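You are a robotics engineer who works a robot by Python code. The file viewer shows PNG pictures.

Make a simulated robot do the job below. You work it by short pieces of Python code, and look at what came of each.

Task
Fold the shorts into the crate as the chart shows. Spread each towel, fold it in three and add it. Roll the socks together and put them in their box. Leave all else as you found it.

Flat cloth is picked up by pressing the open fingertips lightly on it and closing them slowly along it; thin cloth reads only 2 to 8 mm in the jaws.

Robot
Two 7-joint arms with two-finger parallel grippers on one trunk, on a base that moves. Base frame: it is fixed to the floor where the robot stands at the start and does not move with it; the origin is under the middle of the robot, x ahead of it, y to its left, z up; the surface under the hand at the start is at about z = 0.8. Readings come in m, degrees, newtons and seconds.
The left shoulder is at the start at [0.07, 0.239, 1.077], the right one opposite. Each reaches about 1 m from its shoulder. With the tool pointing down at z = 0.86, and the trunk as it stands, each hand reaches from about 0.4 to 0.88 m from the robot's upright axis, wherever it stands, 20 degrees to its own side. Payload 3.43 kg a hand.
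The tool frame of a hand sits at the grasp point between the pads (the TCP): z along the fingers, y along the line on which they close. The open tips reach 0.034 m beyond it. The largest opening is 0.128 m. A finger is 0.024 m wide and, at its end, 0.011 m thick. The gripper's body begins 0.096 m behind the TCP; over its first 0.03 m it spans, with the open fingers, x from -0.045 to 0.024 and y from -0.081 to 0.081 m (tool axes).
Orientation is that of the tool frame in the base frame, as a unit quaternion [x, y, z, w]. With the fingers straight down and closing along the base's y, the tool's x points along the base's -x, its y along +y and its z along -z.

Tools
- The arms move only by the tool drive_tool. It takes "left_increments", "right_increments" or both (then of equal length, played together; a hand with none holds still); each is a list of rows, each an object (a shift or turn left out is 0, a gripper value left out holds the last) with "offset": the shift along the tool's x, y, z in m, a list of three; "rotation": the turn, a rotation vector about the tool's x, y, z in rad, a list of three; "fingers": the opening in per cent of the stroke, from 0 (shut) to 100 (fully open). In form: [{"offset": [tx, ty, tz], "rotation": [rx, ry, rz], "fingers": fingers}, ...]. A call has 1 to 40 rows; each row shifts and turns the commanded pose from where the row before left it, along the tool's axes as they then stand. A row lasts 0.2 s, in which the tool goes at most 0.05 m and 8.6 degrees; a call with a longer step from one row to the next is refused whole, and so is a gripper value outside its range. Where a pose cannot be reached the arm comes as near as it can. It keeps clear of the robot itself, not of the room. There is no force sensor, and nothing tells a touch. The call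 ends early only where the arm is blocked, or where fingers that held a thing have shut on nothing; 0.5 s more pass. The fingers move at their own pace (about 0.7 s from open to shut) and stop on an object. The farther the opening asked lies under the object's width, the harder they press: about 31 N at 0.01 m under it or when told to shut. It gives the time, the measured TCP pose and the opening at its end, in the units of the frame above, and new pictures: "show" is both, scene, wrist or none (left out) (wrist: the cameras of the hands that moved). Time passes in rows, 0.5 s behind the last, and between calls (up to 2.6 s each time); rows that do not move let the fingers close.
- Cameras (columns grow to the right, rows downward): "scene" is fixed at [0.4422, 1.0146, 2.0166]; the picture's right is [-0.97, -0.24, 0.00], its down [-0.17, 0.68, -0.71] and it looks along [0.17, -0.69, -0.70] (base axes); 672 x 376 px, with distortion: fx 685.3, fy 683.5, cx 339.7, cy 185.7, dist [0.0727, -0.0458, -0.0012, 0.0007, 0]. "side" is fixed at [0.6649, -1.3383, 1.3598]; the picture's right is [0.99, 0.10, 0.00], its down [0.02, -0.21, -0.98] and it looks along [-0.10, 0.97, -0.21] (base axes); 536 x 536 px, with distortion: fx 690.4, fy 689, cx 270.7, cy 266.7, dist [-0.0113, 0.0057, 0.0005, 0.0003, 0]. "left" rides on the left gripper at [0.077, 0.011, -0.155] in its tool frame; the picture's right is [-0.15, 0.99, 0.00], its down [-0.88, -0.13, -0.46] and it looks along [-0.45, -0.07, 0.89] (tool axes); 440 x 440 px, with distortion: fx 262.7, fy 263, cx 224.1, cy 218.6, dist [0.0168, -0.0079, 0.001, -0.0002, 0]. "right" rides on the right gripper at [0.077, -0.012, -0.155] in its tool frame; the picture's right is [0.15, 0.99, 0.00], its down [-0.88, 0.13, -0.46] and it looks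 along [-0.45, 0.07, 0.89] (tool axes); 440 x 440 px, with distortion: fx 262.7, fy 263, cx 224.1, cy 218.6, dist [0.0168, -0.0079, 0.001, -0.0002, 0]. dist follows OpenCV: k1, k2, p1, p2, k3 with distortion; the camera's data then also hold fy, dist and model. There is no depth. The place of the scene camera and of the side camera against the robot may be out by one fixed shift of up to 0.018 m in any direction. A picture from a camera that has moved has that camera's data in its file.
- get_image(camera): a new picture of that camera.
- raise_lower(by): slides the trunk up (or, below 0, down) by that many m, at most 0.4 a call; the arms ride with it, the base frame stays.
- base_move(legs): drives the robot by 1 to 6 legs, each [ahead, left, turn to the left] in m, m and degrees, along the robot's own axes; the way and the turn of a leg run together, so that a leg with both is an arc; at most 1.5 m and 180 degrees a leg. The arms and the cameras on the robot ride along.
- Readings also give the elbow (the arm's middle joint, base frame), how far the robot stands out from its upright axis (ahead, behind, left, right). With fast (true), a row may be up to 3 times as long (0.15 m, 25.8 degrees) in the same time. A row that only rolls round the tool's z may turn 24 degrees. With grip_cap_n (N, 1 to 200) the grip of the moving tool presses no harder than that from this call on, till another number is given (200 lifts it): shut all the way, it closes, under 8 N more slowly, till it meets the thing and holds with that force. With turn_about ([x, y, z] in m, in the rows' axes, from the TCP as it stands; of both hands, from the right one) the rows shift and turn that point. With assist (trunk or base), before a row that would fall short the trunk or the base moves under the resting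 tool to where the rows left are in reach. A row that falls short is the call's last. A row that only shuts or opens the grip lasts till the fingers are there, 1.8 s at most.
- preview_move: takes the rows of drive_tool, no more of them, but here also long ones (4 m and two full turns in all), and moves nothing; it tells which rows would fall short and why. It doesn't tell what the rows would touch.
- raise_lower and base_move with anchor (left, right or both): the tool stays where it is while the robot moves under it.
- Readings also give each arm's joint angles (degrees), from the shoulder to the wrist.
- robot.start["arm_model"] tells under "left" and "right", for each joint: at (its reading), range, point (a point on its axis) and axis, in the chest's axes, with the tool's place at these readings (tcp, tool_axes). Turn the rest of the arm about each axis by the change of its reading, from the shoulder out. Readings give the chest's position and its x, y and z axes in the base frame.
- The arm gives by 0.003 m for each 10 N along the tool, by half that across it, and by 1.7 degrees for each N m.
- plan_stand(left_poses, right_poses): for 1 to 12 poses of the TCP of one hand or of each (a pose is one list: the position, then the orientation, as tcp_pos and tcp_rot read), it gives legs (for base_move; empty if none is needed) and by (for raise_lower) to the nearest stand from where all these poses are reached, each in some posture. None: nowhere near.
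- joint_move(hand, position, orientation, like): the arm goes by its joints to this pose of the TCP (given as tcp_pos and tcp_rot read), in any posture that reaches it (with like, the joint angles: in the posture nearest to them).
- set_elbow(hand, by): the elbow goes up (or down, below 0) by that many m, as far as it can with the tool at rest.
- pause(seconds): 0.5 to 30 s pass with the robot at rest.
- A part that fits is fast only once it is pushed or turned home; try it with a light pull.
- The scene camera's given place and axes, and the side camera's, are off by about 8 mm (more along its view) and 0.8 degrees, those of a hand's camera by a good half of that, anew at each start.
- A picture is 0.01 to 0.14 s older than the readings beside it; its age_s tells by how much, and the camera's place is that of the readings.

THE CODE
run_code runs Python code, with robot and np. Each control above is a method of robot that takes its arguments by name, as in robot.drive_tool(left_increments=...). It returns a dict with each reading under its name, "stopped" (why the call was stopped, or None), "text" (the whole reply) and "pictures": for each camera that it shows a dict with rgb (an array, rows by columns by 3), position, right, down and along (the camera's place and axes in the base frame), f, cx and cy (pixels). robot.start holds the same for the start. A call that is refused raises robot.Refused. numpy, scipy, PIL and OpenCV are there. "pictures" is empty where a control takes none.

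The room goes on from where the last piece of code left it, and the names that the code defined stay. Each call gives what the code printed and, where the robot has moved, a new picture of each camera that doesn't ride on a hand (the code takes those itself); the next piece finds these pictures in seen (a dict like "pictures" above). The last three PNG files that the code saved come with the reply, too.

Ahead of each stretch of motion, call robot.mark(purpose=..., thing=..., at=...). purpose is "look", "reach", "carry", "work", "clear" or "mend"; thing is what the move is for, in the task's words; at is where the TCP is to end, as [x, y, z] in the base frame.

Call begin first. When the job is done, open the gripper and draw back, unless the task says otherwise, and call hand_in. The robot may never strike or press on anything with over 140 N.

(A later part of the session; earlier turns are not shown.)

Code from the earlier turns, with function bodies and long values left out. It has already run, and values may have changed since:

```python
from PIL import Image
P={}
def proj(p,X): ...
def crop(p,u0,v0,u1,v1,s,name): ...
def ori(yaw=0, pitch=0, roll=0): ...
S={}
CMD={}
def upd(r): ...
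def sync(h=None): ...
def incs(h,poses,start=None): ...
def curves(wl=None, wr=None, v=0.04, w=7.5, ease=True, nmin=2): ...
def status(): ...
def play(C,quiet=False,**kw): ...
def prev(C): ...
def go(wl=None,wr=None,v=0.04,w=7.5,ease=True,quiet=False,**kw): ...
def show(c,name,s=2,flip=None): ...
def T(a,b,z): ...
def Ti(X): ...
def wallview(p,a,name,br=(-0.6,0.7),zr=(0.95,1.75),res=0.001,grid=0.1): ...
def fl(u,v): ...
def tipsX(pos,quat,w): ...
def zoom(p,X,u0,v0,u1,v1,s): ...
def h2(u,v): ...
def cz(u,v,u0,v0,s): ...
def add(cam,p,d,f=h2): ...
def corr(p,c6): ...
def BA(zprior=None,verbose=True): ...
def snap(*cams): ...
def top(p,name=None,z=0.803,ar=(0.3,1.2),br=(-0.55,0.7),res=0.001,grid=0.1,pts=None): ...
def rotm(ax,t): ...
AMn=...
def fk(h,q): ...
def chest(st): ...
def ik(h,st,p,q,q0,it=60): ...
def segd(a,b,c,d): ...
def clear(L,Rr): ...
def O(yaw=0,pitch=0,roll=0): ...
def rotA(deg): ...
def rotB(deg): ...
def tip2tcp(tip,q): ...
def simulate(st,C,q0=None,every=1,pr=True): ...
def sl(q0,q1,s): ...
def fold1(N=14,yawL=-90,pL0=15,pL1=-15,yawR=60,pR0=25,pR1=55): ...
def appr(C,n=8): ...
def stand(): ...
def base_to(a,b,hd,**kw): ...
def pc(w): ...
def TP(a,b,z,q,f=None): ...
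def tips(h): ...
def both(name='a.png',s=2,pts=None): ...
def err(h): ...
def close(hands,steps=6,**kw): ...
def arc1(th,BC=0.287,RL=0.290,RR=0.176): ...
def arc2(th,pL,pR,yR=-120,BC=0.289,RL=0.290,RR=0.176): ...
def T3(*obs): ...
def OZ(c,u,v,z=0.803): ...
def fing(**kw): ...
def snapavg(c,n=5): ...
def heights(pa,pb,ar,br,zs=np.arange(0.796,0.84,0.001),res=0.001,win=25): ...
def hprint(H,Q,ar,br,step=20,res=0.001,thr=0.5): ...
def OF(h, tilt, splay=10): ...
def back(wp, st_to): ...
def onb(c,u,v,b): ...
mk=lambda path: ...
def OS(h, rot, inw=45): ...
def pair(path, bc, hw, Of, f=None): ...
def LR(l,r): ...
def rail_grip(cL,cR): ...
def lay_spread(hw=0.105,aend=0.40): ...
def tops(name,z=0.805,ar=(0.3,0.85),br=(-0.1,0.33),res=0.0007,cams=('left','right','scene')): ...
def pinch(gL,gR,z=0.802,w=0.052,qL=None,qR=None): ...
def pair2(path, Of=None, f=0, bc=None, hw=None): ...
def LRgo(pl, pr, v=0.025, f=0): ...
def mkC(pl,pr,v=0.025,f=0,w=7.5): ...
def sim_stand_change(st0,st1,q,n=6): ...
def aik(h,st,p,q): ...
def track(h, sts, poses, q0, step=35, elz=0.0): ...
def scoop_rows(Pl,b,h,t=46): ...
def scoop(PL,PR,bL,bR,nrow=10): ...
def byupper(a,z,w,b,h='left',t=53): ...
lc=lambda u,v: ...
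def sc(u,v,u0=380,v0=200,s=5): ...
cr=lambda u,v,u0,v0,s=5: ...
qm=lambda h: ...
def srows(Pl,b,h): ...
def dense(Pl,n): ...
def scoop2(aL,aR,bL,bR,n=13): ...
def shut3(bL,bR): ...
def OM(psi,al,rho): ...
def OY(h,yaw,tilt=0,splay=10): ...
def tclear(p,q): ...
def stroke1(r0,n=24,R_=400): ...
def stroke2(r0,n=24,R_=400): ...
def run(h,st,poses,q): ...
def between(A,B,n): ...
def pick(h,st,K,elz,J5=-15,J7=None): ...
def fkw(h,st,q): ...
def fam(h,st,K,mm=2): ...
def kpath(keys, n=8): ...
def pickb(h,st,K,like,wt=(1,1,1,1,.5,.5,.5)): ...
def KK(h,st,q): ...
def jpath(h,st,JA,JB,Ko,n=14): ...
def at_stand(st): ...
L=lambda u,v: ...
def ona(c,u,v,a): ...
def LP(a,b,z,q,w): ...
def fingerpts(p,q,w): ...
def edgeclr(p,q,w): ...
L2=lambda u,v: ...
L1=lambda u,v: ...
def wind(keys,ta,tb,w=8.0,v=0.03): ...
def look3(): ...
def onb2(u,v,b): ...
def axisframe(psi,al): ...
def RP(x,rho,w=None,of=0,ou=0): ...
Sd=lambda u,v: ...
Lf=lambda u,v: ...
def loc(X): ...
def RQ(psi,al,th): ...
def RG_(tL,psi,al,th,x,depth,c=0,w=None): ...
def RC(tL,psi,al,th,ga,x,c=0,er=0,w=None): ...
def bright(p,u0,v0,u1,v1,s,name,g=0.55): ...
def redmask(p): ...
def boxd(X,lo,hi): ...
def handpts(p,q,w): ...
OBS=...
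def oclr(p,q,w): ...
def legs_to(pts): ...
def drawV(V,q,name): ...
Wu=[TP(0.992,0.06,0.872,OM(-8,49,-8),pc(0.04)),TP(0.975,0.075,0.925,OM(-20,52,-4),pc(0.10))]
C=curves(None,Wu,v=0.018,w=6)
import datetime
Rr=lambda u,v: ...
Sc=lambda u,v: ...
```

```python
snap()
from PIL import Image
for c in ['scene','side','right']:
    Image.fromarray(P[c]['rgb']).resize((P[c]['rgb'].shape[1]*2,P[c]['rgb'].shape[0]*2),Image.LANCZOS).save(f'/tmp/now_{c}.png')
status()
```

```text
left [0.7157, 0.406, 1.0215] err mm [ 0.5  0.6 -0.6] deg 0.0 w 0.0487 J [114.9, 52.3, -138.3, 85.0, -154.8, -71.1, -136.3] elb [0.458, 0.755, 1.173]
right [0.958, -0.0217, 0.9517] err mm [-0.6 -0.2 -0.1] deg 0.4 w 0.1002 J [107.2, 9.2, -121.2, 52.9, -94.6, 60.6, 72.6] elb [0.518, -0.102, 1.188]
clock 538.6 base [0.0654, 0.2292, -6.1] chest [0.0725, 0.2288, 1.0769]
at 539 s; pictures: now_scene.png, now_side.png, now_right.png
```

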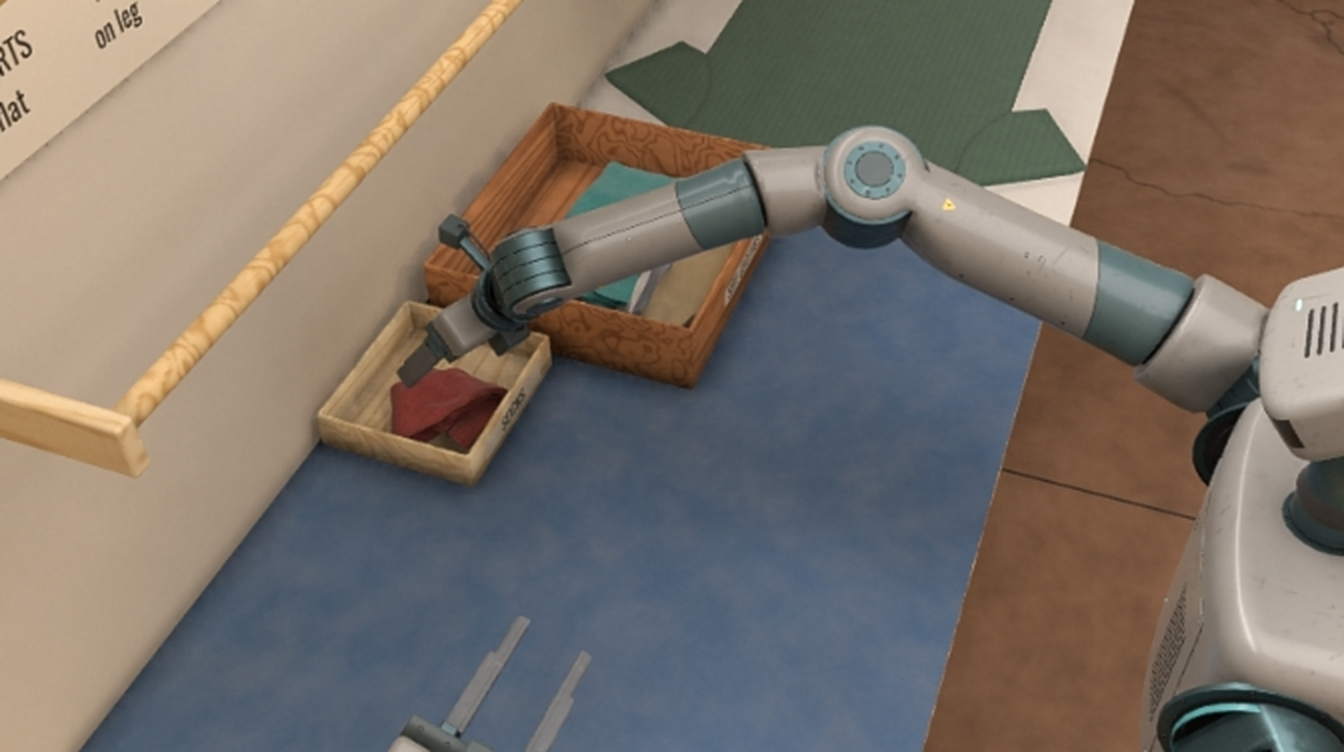

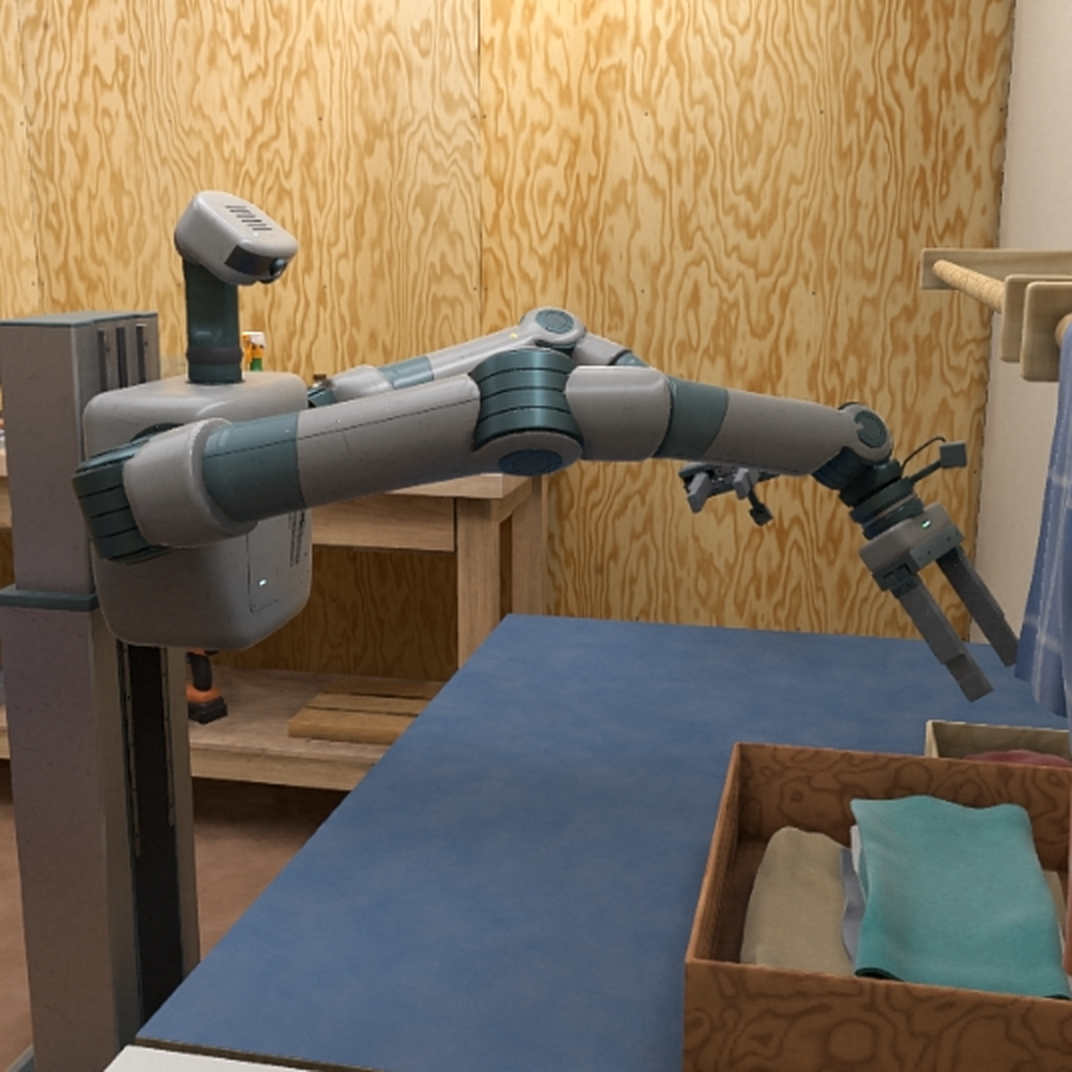

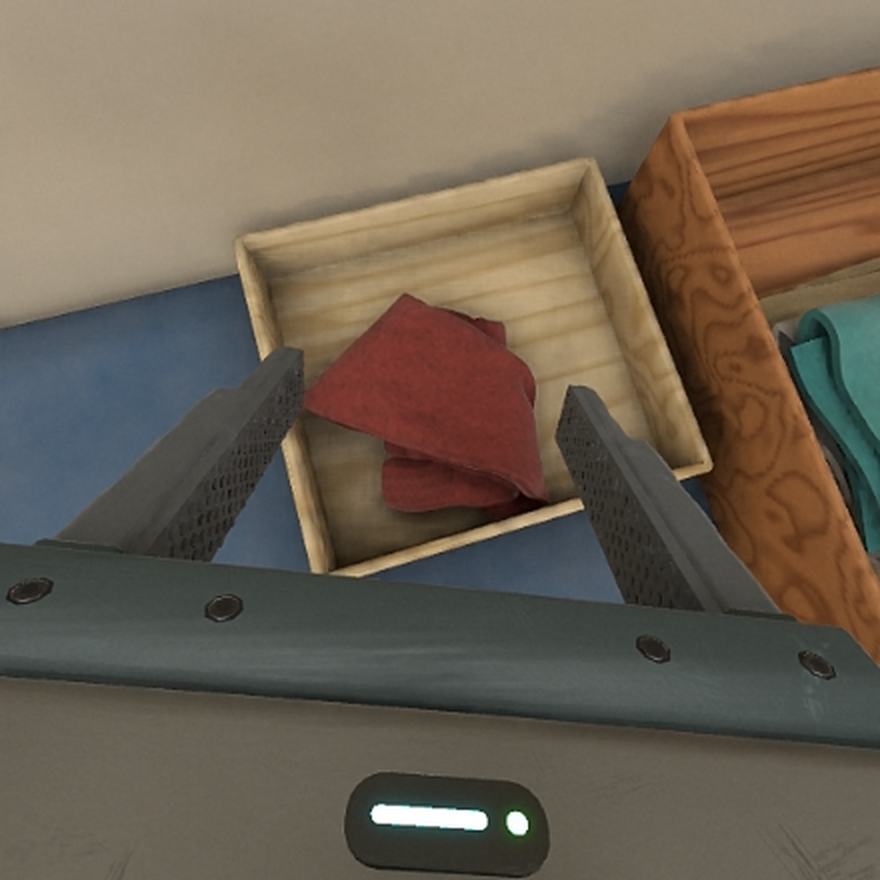

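```python
bright(P['right'],130,120,300,290,6,'/tmp/z_r.png',0.7)
bright(P['scene'],150,140,290,250,7,'/tmp/z_s.png',0.7)
```

```text
at 539 s; pictures: z_r.png, z_s.png
```

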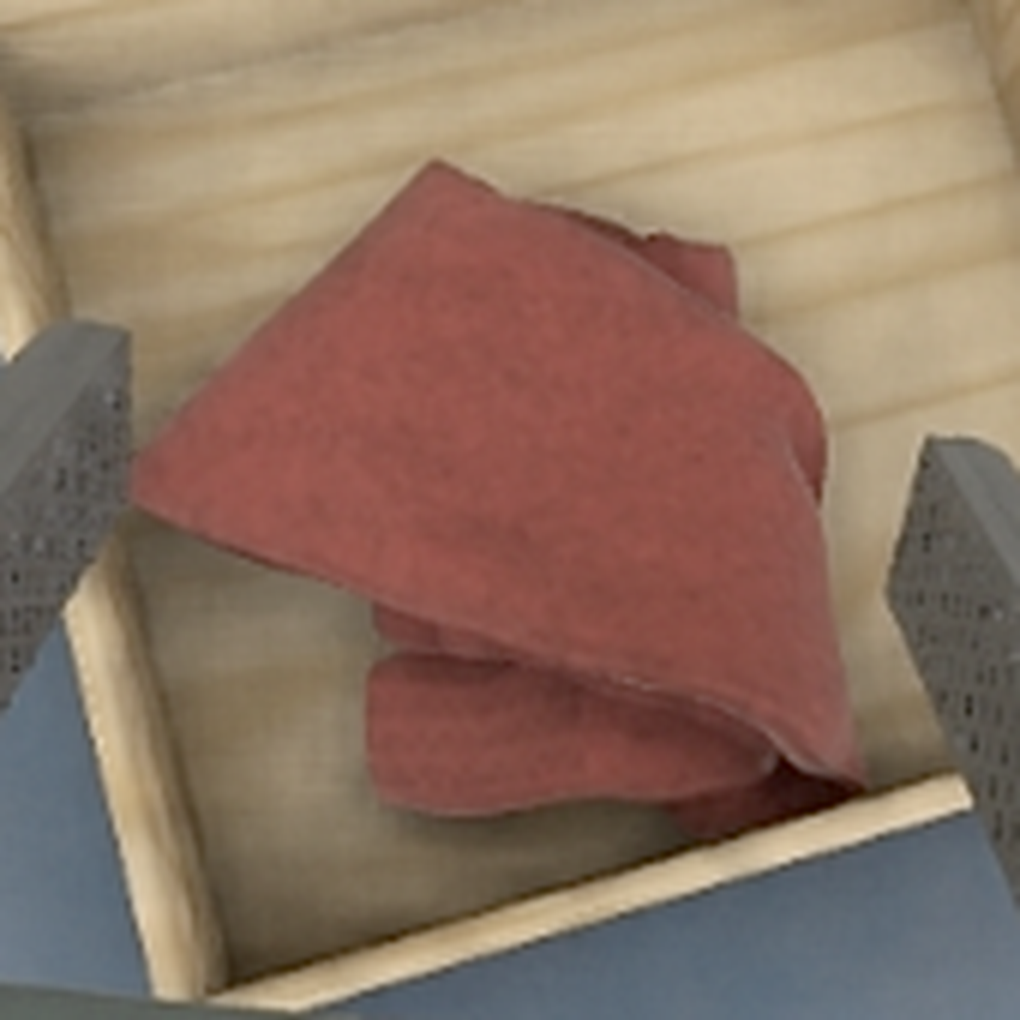

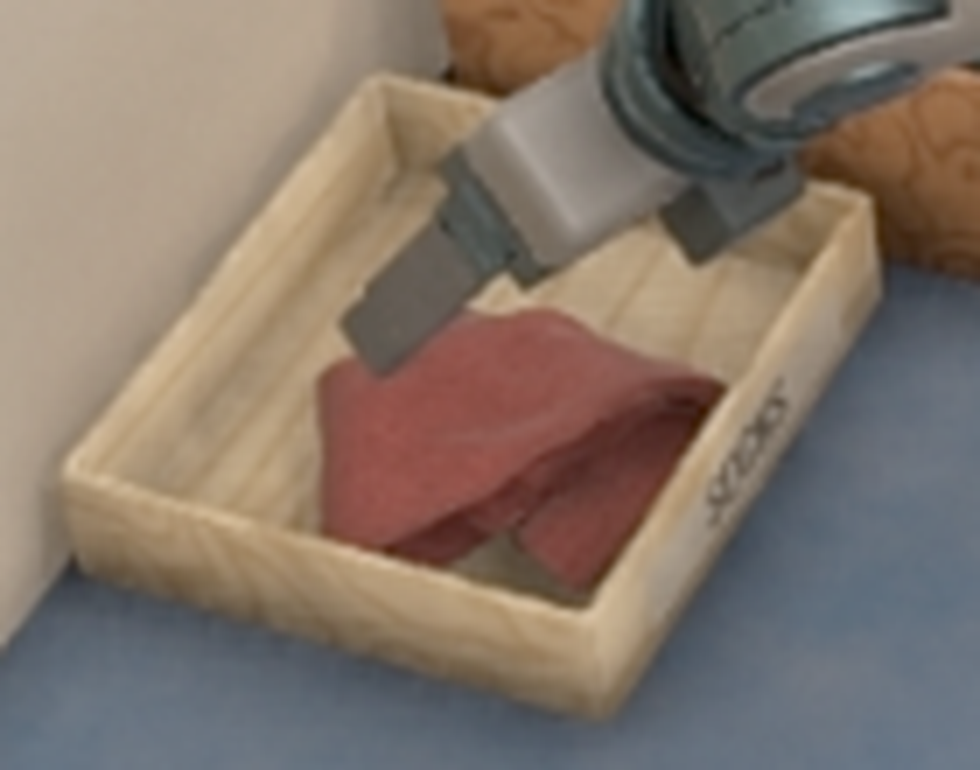

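```python
import os,glob
fs=sorted(glob.glob('/tmp/*.png'),key=os.path.getmtime)
print(len(fs)); print([os.path.basename(f) for f in fs][-140:])
print(OBS)
for psi in (-15,-20,-25,-30):
  for al in (45,48,52):
    p,q,_=TP(1.018,0.05,0.8195,OM(psi,al,0))
    x,e,K=ik('right',stand(),p,q,np.radians(S['right_joint angles']))
    print(psi,al,oclr(p,q,0.124),round(e,4),np.degrees(x).round())
top(P['right'],'/tmp/t_r.png',z=0.83,ar=(0.88,1.14),br=(-0.1,0.18),res=0.0003,grid=0.02);
```

```text
5
['now_scene.png', 'now_side.png', 'now_right.png', 'z_r.png', 'z_s.png']
{'crate': ((0.725, -0.47, 0.8), (1.09, -0.082, 0.9)), 'near': ((0.91, -0.068, 0.8), (0.925, 0.152, 0.852)), 'right': ((0.91, -0.068, 0.8), (1.11, -0.056, 0.852)), 'left': ((0.91, 0.14, 0.8), (1.11, 0.153, 0.852)), 'floor': ((0.35, -0.48, 0.7), (1.12, 0.6, 0.808))}
-15 45 {'crate': 0.058, 'near': 0.018, 'right': 0.032, 'left': 0.0, 'floor': 0.003} 0.0 [  96.    7. -125.   43. -104.   45.   68.]
-15 48 {'crate': 0.057, 'near': 0.021, 'right': 0.032, 'left': 0.0, 'floor': 0.003} 0.0001 [  94.    6. -123.   38.  -98.   47.   61.]
-15 52 {'crate': 0.057, 'near': 0.026, 'right': 0.031, 'left': 0.0, 'floor': 0.004} 0.0003 [  93.    4. -119.   29.  -92.   51.   50.]
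-20 45 {'crate': 0.061, 'near': 0.014, 'right': 0.035, 'left': 0.0, 'floor': 0.003} 0.0001 [  95.    5. -126.   39. -103.   48.   71.]
-20 48 {'crate': 0.06, 'near': 0.017, 'right': 0.034, 'left': 0.0, 'floor': 0.003} 0.0001 [  94.    4. -123.   34.  -98.   50.   64.]
-20 52 {'crate': 0.06, 'near': 0.022, 'right': 0.034, 'left': 0.0, 'floor': 0.004} 0.0001 [  91.    0. -119.   22.  -92.   53.   51.]
-25 45 {'crate': 0.062, 'near': 0.01, 'right': 0.036, 'left': 0.0, 'floor': 0.003} 0.0001 [  93.    1. -126.   33. -101.   52.   72.]
-25 48 {'crate': 0.062, 'near': 0.014, 'right': 0.036, 'left': 0.0, 'floor': 0.003} 0.0 [  92.   -0. -123.   26.  -97.   53.   64.]
-25 52 {'crate': 0.062, 'near': 0.018, 'right': 0.036, 'left': 0.0, 'floor': 0.004} 0.0031 [  88.   -6. -118.    7.  -89.   56.   47.]
-30 45 {'crate': 0.065, 'near': 0.008, 'right': 0.038, 'left': 0.0, 'floor': 0.003} 0.0001 [  91.   -3. -126.   23.  -99.   55.   71.]
-30 48 {'crate': 0.064, 'near': 0.01, 'right': 0.038, 'left': 0.0, 'floor': 0.003} 0.0016 [  88.   -7. -122.   10.  -94.   56.   59.]
-30 52 {'crate': 0.064, 'near': 0.014, 'right': 0.038, 'left': 0.0, 'floor': 0.004} 0.0161 [  91.   -3. -124.   19.  -90.   58.   61.]
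at 539 s; pictures: t_r.png
```

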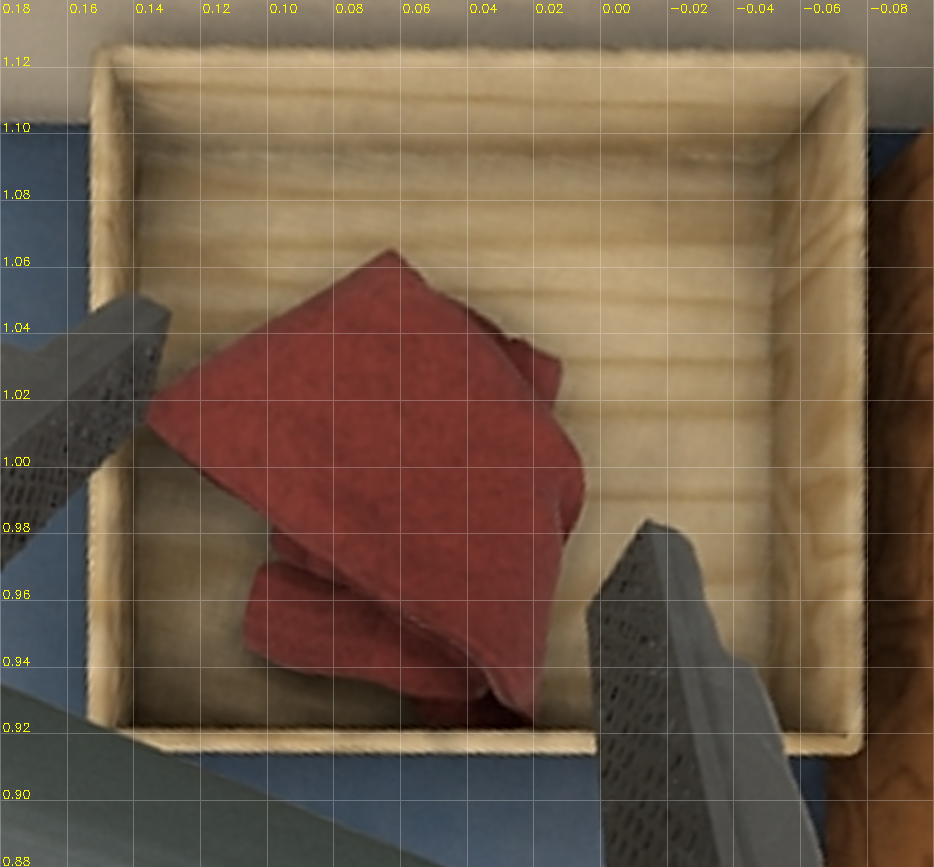

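```python
print(np.degrees(AMn['left']['rg']).round(), np.degrees(AMn['right']['rg']).round())
def DN(d,n,psi=-20):
    t=np.radians(psi);return d*np.cos(t)-n*np.sin(t), d*np.sin(t)+n*np.cos(t)
for (d,nR,w,al) in [(0.955,0.333,0.12,48),(0.955,0.333,0.115,48),(0.955,0.333,0.11,48),(0.955,0.333,0.115,50),(0.945,0.333,0.10,48),(0.935,0.333,0.08,48),(0.93,0.333,0.04,48)]:
    a,b=DN(d,nR+w/2);p,q,_=TP(a,b,0.8195,OM(-20,al,0))
    x,e,K=ik('right',stand(),p,q,np.radians(S['right_joint angles']))
    print(d,nR,w,al,np.round([a,b],3),oclr(p,q,w),round(e,4),np.degrees(x).round())
```

```text
[[ -66.  170.]
 [ -23.  147.]
 [-147.  147.]
 [   2.  144.]
 [-164.  164.]
 [-115.  115.]
 [-172.  172.]] [[ -66.  170.]
 [ -23.  147.]
 [-147.  147.]
 [   2.  144.]
 [-164.  164.]
 [-115.  115.]
 [-172.  172.]]
0.955 0.333 0.12 48 [1.032 0.043] {'crate': 0.055, 'near': 0.028, 'right': 0.029, 'left': 0.007, 'floor': 0.003} 0.0001 [  90.   -0. -120.   21.  -94.   50.   54.]
0.955 0.333 0.115 48 [1.031 0.04 ] {'crate': 0.055, 'near': 0.028, 'right': 0.029, 'left': 0.011, 'floor': 0.003} 0.0001 [  91.    1. -121.   23.  -95.   50.   55.]
0.955 0.333 0.11 48 [1.03  0.038] {'crate': 0.055, 'near': 0.028, 'right': 0.029, 'left': 0.015, 'floor': 0.003} 0.0001 [  91.    1. -121.   24.  -95.   50.   56.]
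0.955 0.333 0.115 50 [1.031 0.04 ] {'crate': 0.055, 'near': 0.031, 'right': 0.029, 'left': 0.012, 'floor': 0.004} 0.0009 [  88.   -4. -117.   10.  -90.   52.   43.]
0.945 0.333 0.1 48 [1.019 0.037] {'crate': 0.058, 'near': 0.021, 'right': 0.032, 'left': 0.021, 'floor': 0.003} 0.0001 [  94.    5. -123.   34.  -98.   50.   63.]
0.935 0.333 0.08 48 [1.006 0.031] {'crate': 0.062, 'near': 0.014, 'right': 0.036, 'left': 0.034, 'floor': 0.003} 0.0 [  96.    8. -125.   43. -101.   50.   69.]
0.93 0.333 0.04 48 [0.995 0.014] {'crate': 0.052, 'near': 0.011, 'right': 0.038, 'left': 0.035, 'floor': 0.003} 0.0 [  98.   11. -126.   49. -103.   49.   73.]
at 539 s; pictures: none, as the robot has not moved
```

```python
q=OM(-20,48,0)
robot.mark(purpose='mend',thing='sock roll (gather the slack outer turn)',at=[float(x) for x in TP(1.032,0.043,0.8195,q)[0]])
C=curves(None,[TP(1.022,0.046,0.872,q,pc(0.12)),TP(1.032,0.043,0.8195,q,pc(0.12))],v=0.025)
print([min(oclr(p,o,0.12).items(),key=lambda x:x[1]) for p,o,f in C['right']])
r=prev(C)
play(C,grip_cap_n=6)
snap()
bright(P['right'],60,80,380,330,3,'/tmp/z_r.png',0.7)
bright(P['scene'],150,140,290,250,7,'/tmp/z_s.png',0.7)
```

```text
[('near', 0.061), ('left', 0.049), ('left', 0.037), ('left', 0.027), ('left', 0.023), ('left', 0.01), ('floor', 0.003)]
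7 rows: every row is in reach
left [0.7156, 0.4059, 1.0216] err mm [ 0.4  0.5 -0.5] deg 0.0 w 0.0487 J [114.9, 52.4, -138.3, 85.1, -154.9, -71.1, -136.4] elb [0.458, 0.755, 1.173]
right [1.0106, -0.0586, 0.8452] err mm [0.4 0.1 0.4] deg 0.3 w 0.1204 J [93.3, 3.6, -121.8, 31.4, -97.7, 50.2, 61.3] elb [0.539, -0.062, 1.085]
clock 541.2 base [0.0654, 0.2292, -6.1] chest [0.0726, 0.2287, 1.0769]
at 541 s; pictures: scene, side, z_r.png, z_s.png
```

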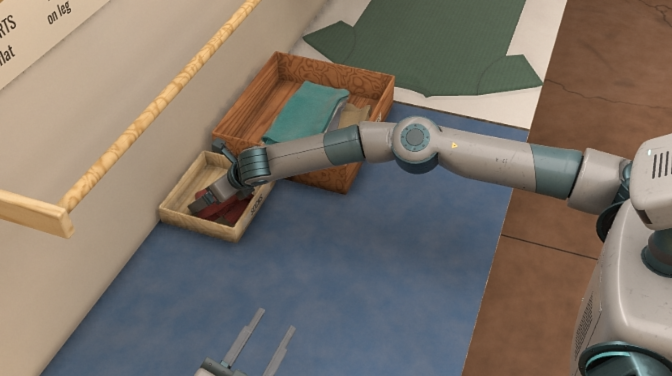

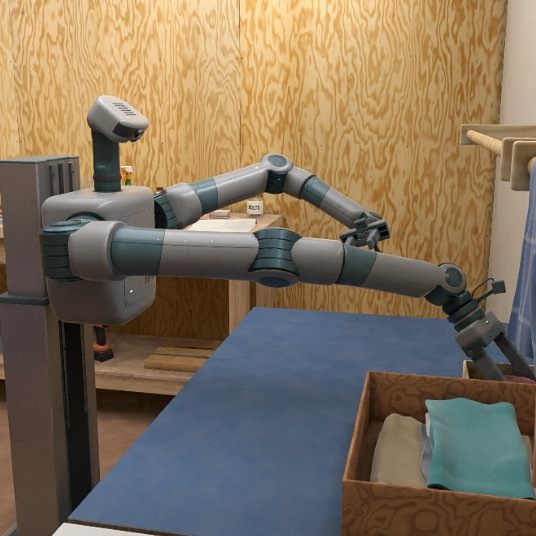

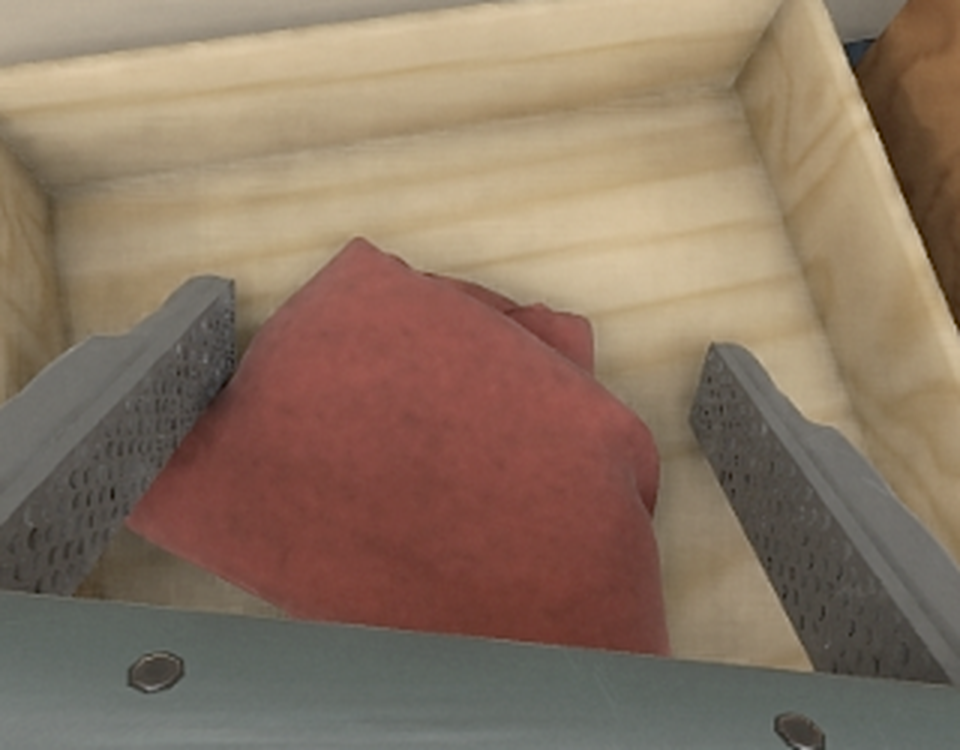

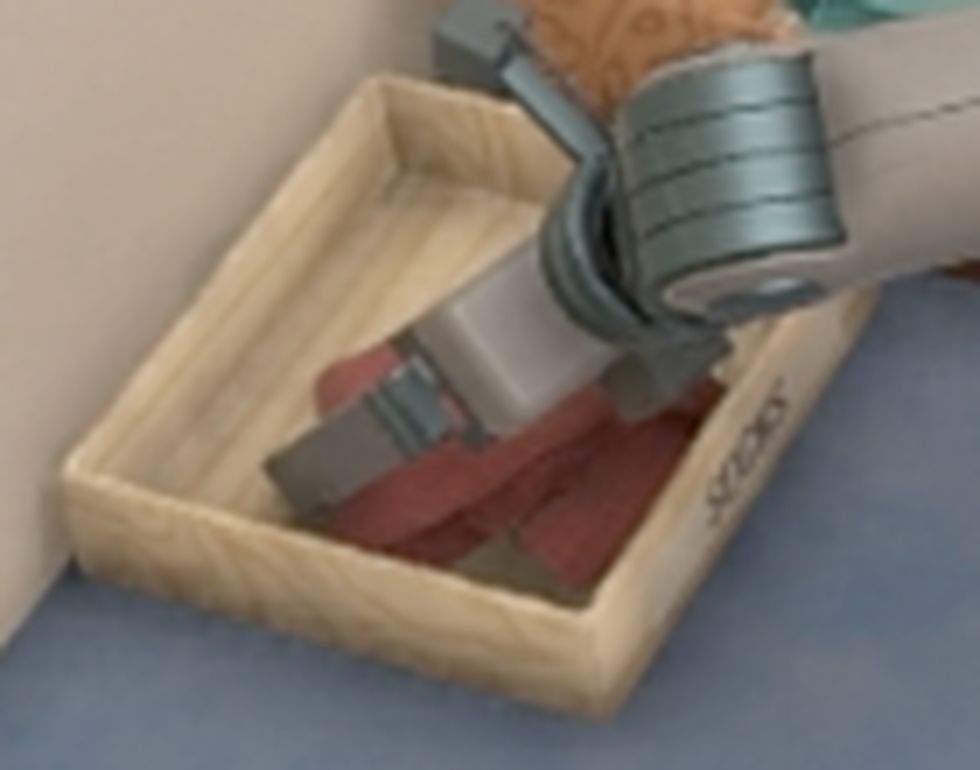

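```python
def RW(d,nR,w,z=0.8195,al=48,psi=-20):
    a,b=DN(d,nR+w/2,psi);return TP(a,b,z,OM(psi,al,0),pc(w))
rows=[RW(d,n,w) for d,n,w in [(0.955,0.334,0.113),(0.954,0.335,0.105),(0.951,0.336,0.097),(0.947,0.337,0.089),(0.943,0.338,0.081),(0.939,0.339,0.073),(0.937,0.340,0.065)]]
print([min(oclr(p,o,f*0.00128).items(),key=lambda x:x[1] if x[0]!='floor' else 9) for p,o,f in rows])
play({'right':rows})
snap()
bright(P['right'],60,80,380,330,3,'/tmp/z_r.png',0.7)
bright(P['scene'],150,140,290,250,7,'/tmp/z_s.png',0.7)
```

```text
[('left', 0.012), ('left', 0.018), ('left', 0.023), ('near', 0.024), ('near', 0.021), ('near', 0.018), ('near', 0.017)]
left [0.7157, 0.4059, 1.0215] err mm [ 0.5  0.5 -0.6] deg 0.0 w 0.0487 J [114.9, 52.4, -138.3, 85.0, -154.8, -71.1, -136.4] elb [0.458, 0.755, 1.173]
right [0.9839, -0.069, 0.8455] err mm [-0.9  0.4  0.7] deg 0.1 w 0.093 J [97.7, 9.7, -124.9, 47.4, -102.9, 50.3, 72.5] elb [0.53, -0.108, 1.116]
clock 543.2 base [0.0654, 0.2292, -6.1] chest [0.0726, 0.2286, 1.0769]
at 544 s; pictures: scene, side, z_r.png, z_s.png
```

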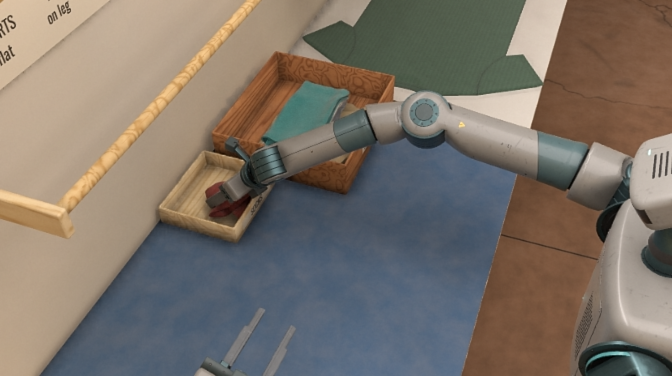

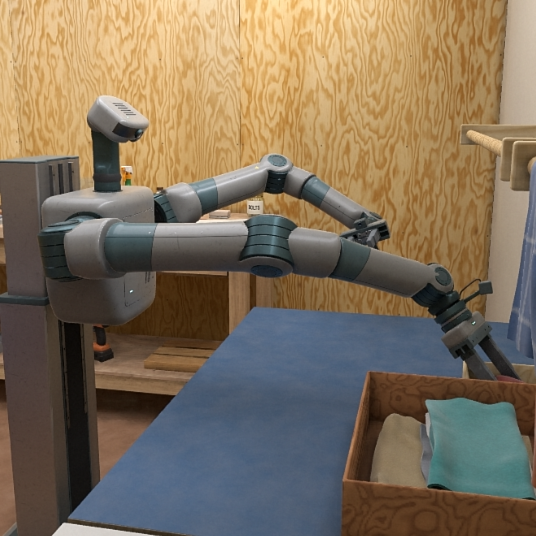

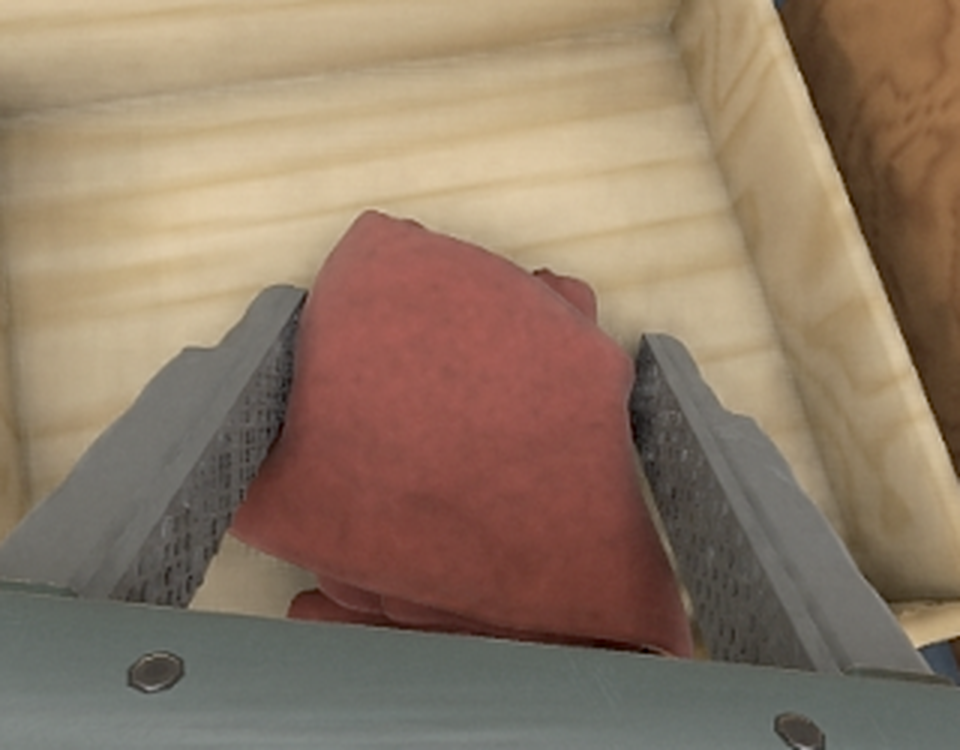

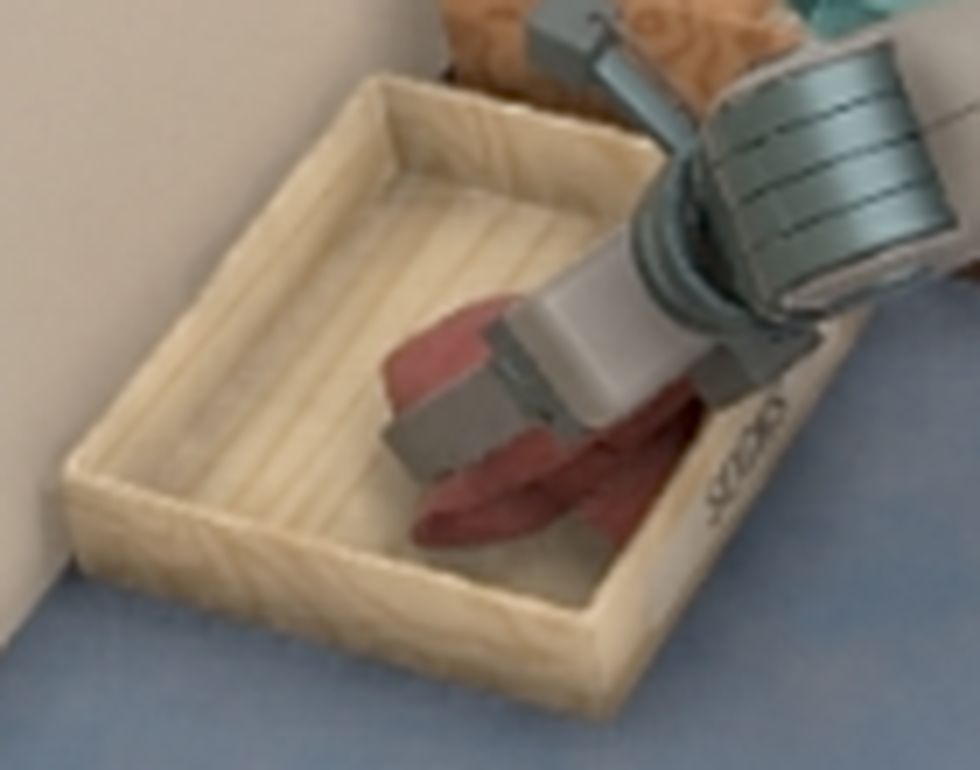

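```python
r=robot.get_image(camera='right');print(r['text'])
snap()
bright(P['right'],60,80,380,330,3,'/tmp/z_r.png',0.7)
bright(P['scene'],150,140,290,250,7,'/tmp/z_s.png',0.7)
```

```text
taken
at 544 s; pictures: z_r.png, z_s.png
```

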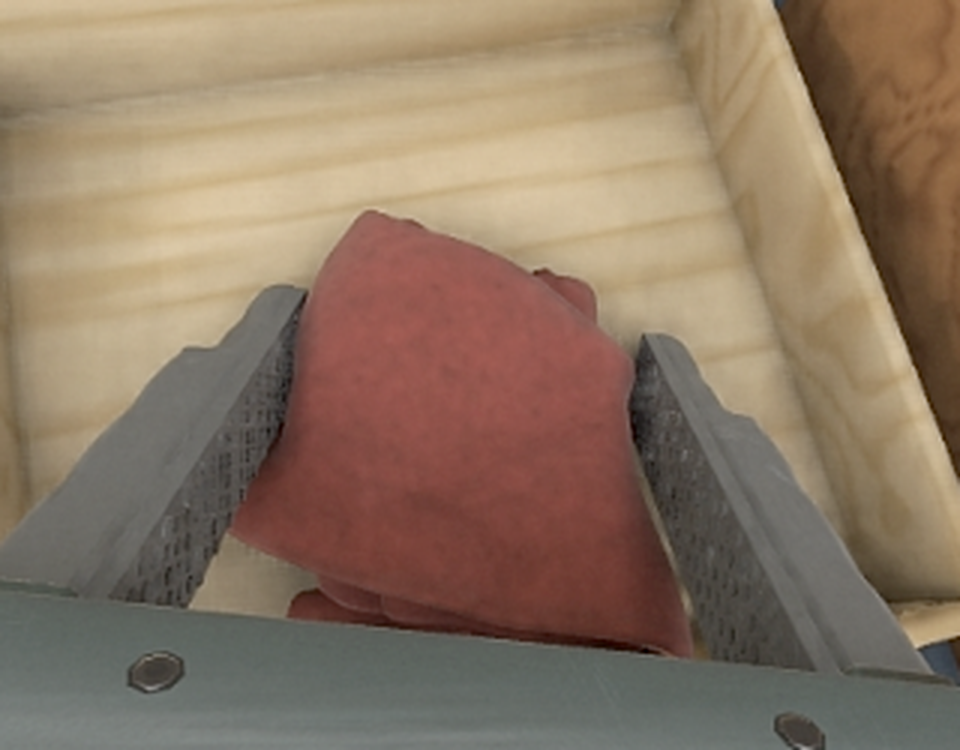

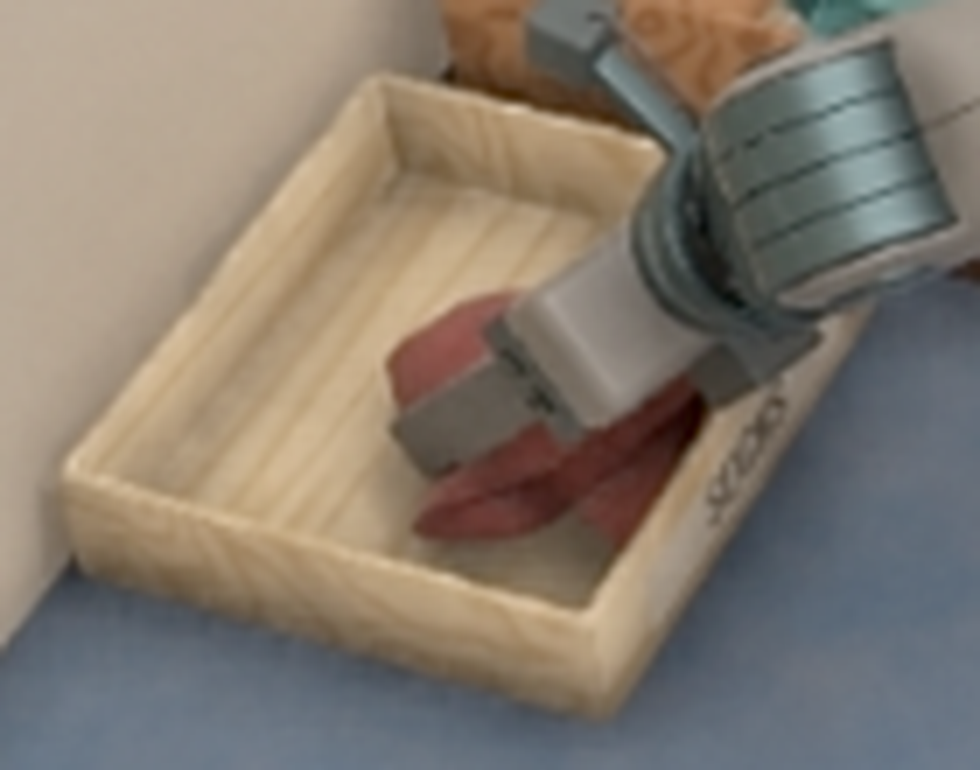

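```python
Rr=lambda x,y:(60+x/3,80+y/3); Ss=lambda x,y:(150+x/7,140+y/7)
for nm,r_,s_ in [('F',(368,211),(387,366)),('H',(231,529),(413,530))]:
    try: print(nm,T3(P['right'],Rr(*r_),P['scene'],Ss(*s_)))
    except Exception as e: print('err',e)
top(P['right'],'/tmp/t_r.png',z=0.83,ar=(0.88,1.14),br=(-0.1,0.18),res=0.0003,grid=0.02);
bright(P['side'],440,340,536,420,10,'/tmp/z_d.png',0.7)
```

```text
err too many values to unpack (expected 3)
err too many values to unpack (expected 3)
at 544 s; pictures: t_r.png, z_d.png
```

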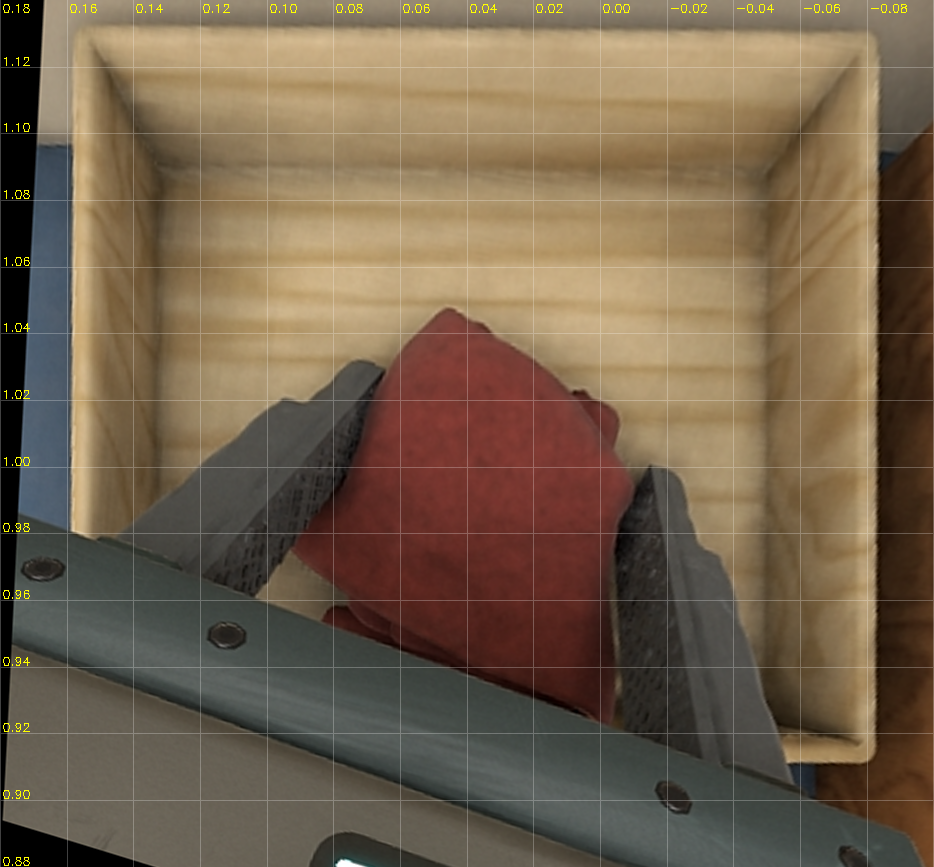

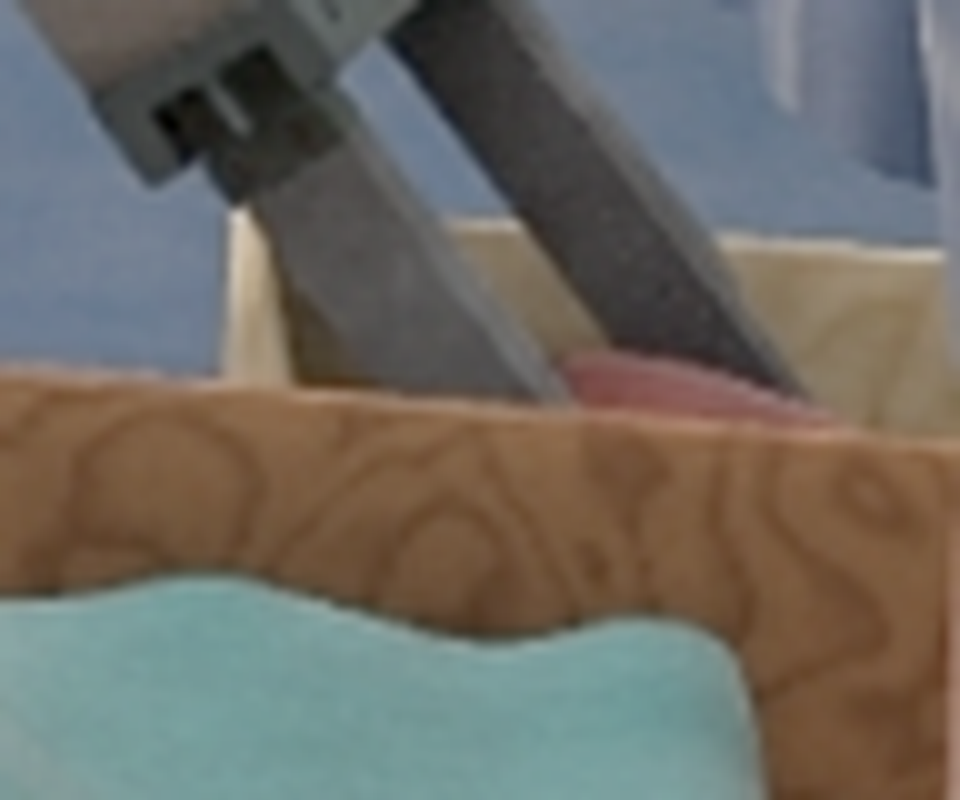

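```python
p,q,f=CMD['right']
play({'right':[(p,q,pc(w)) for w in (0.078,0.072,0.066,0.06)]},grip_cap_n=12)
snap()
bright(P['right'],60,80,380,330,3,'/tmp/z_r.png',0.7)
bright(P['scene'],150,140,290,250,7,'/tmp/z_s.png',0.7)
bright(P['side'],440,340,536,420,10,'/tmp/z_d.png',0.7)
```

```text
left [0.7156, 0.4059, 1.0216] err mm [ 0.4  0.5 -0.5] deg 0.0 w 0.0487 J [114.9, 52.4, -138.3, 85.0, -154.9, -71.1, -136.4] elb [0.458, 0.755, 1.173]
right [0.9849, -0.0688, 0.8454] err mm [0.1 0.6 0.6] deg 0.2 w 0.0585 J [97.5, 9.5, -124.8, 46.8, -102.8, 50.4, 71.9] elb [0.53, -0.106, 1.114]
clock 555.3 base [0.0654, 0.2292, -6.1] chest [0.0725, 0.2286, 1.0769]
at 555 s; pictures: scene, side, z_r.png, z_s.png, z_d.png
```

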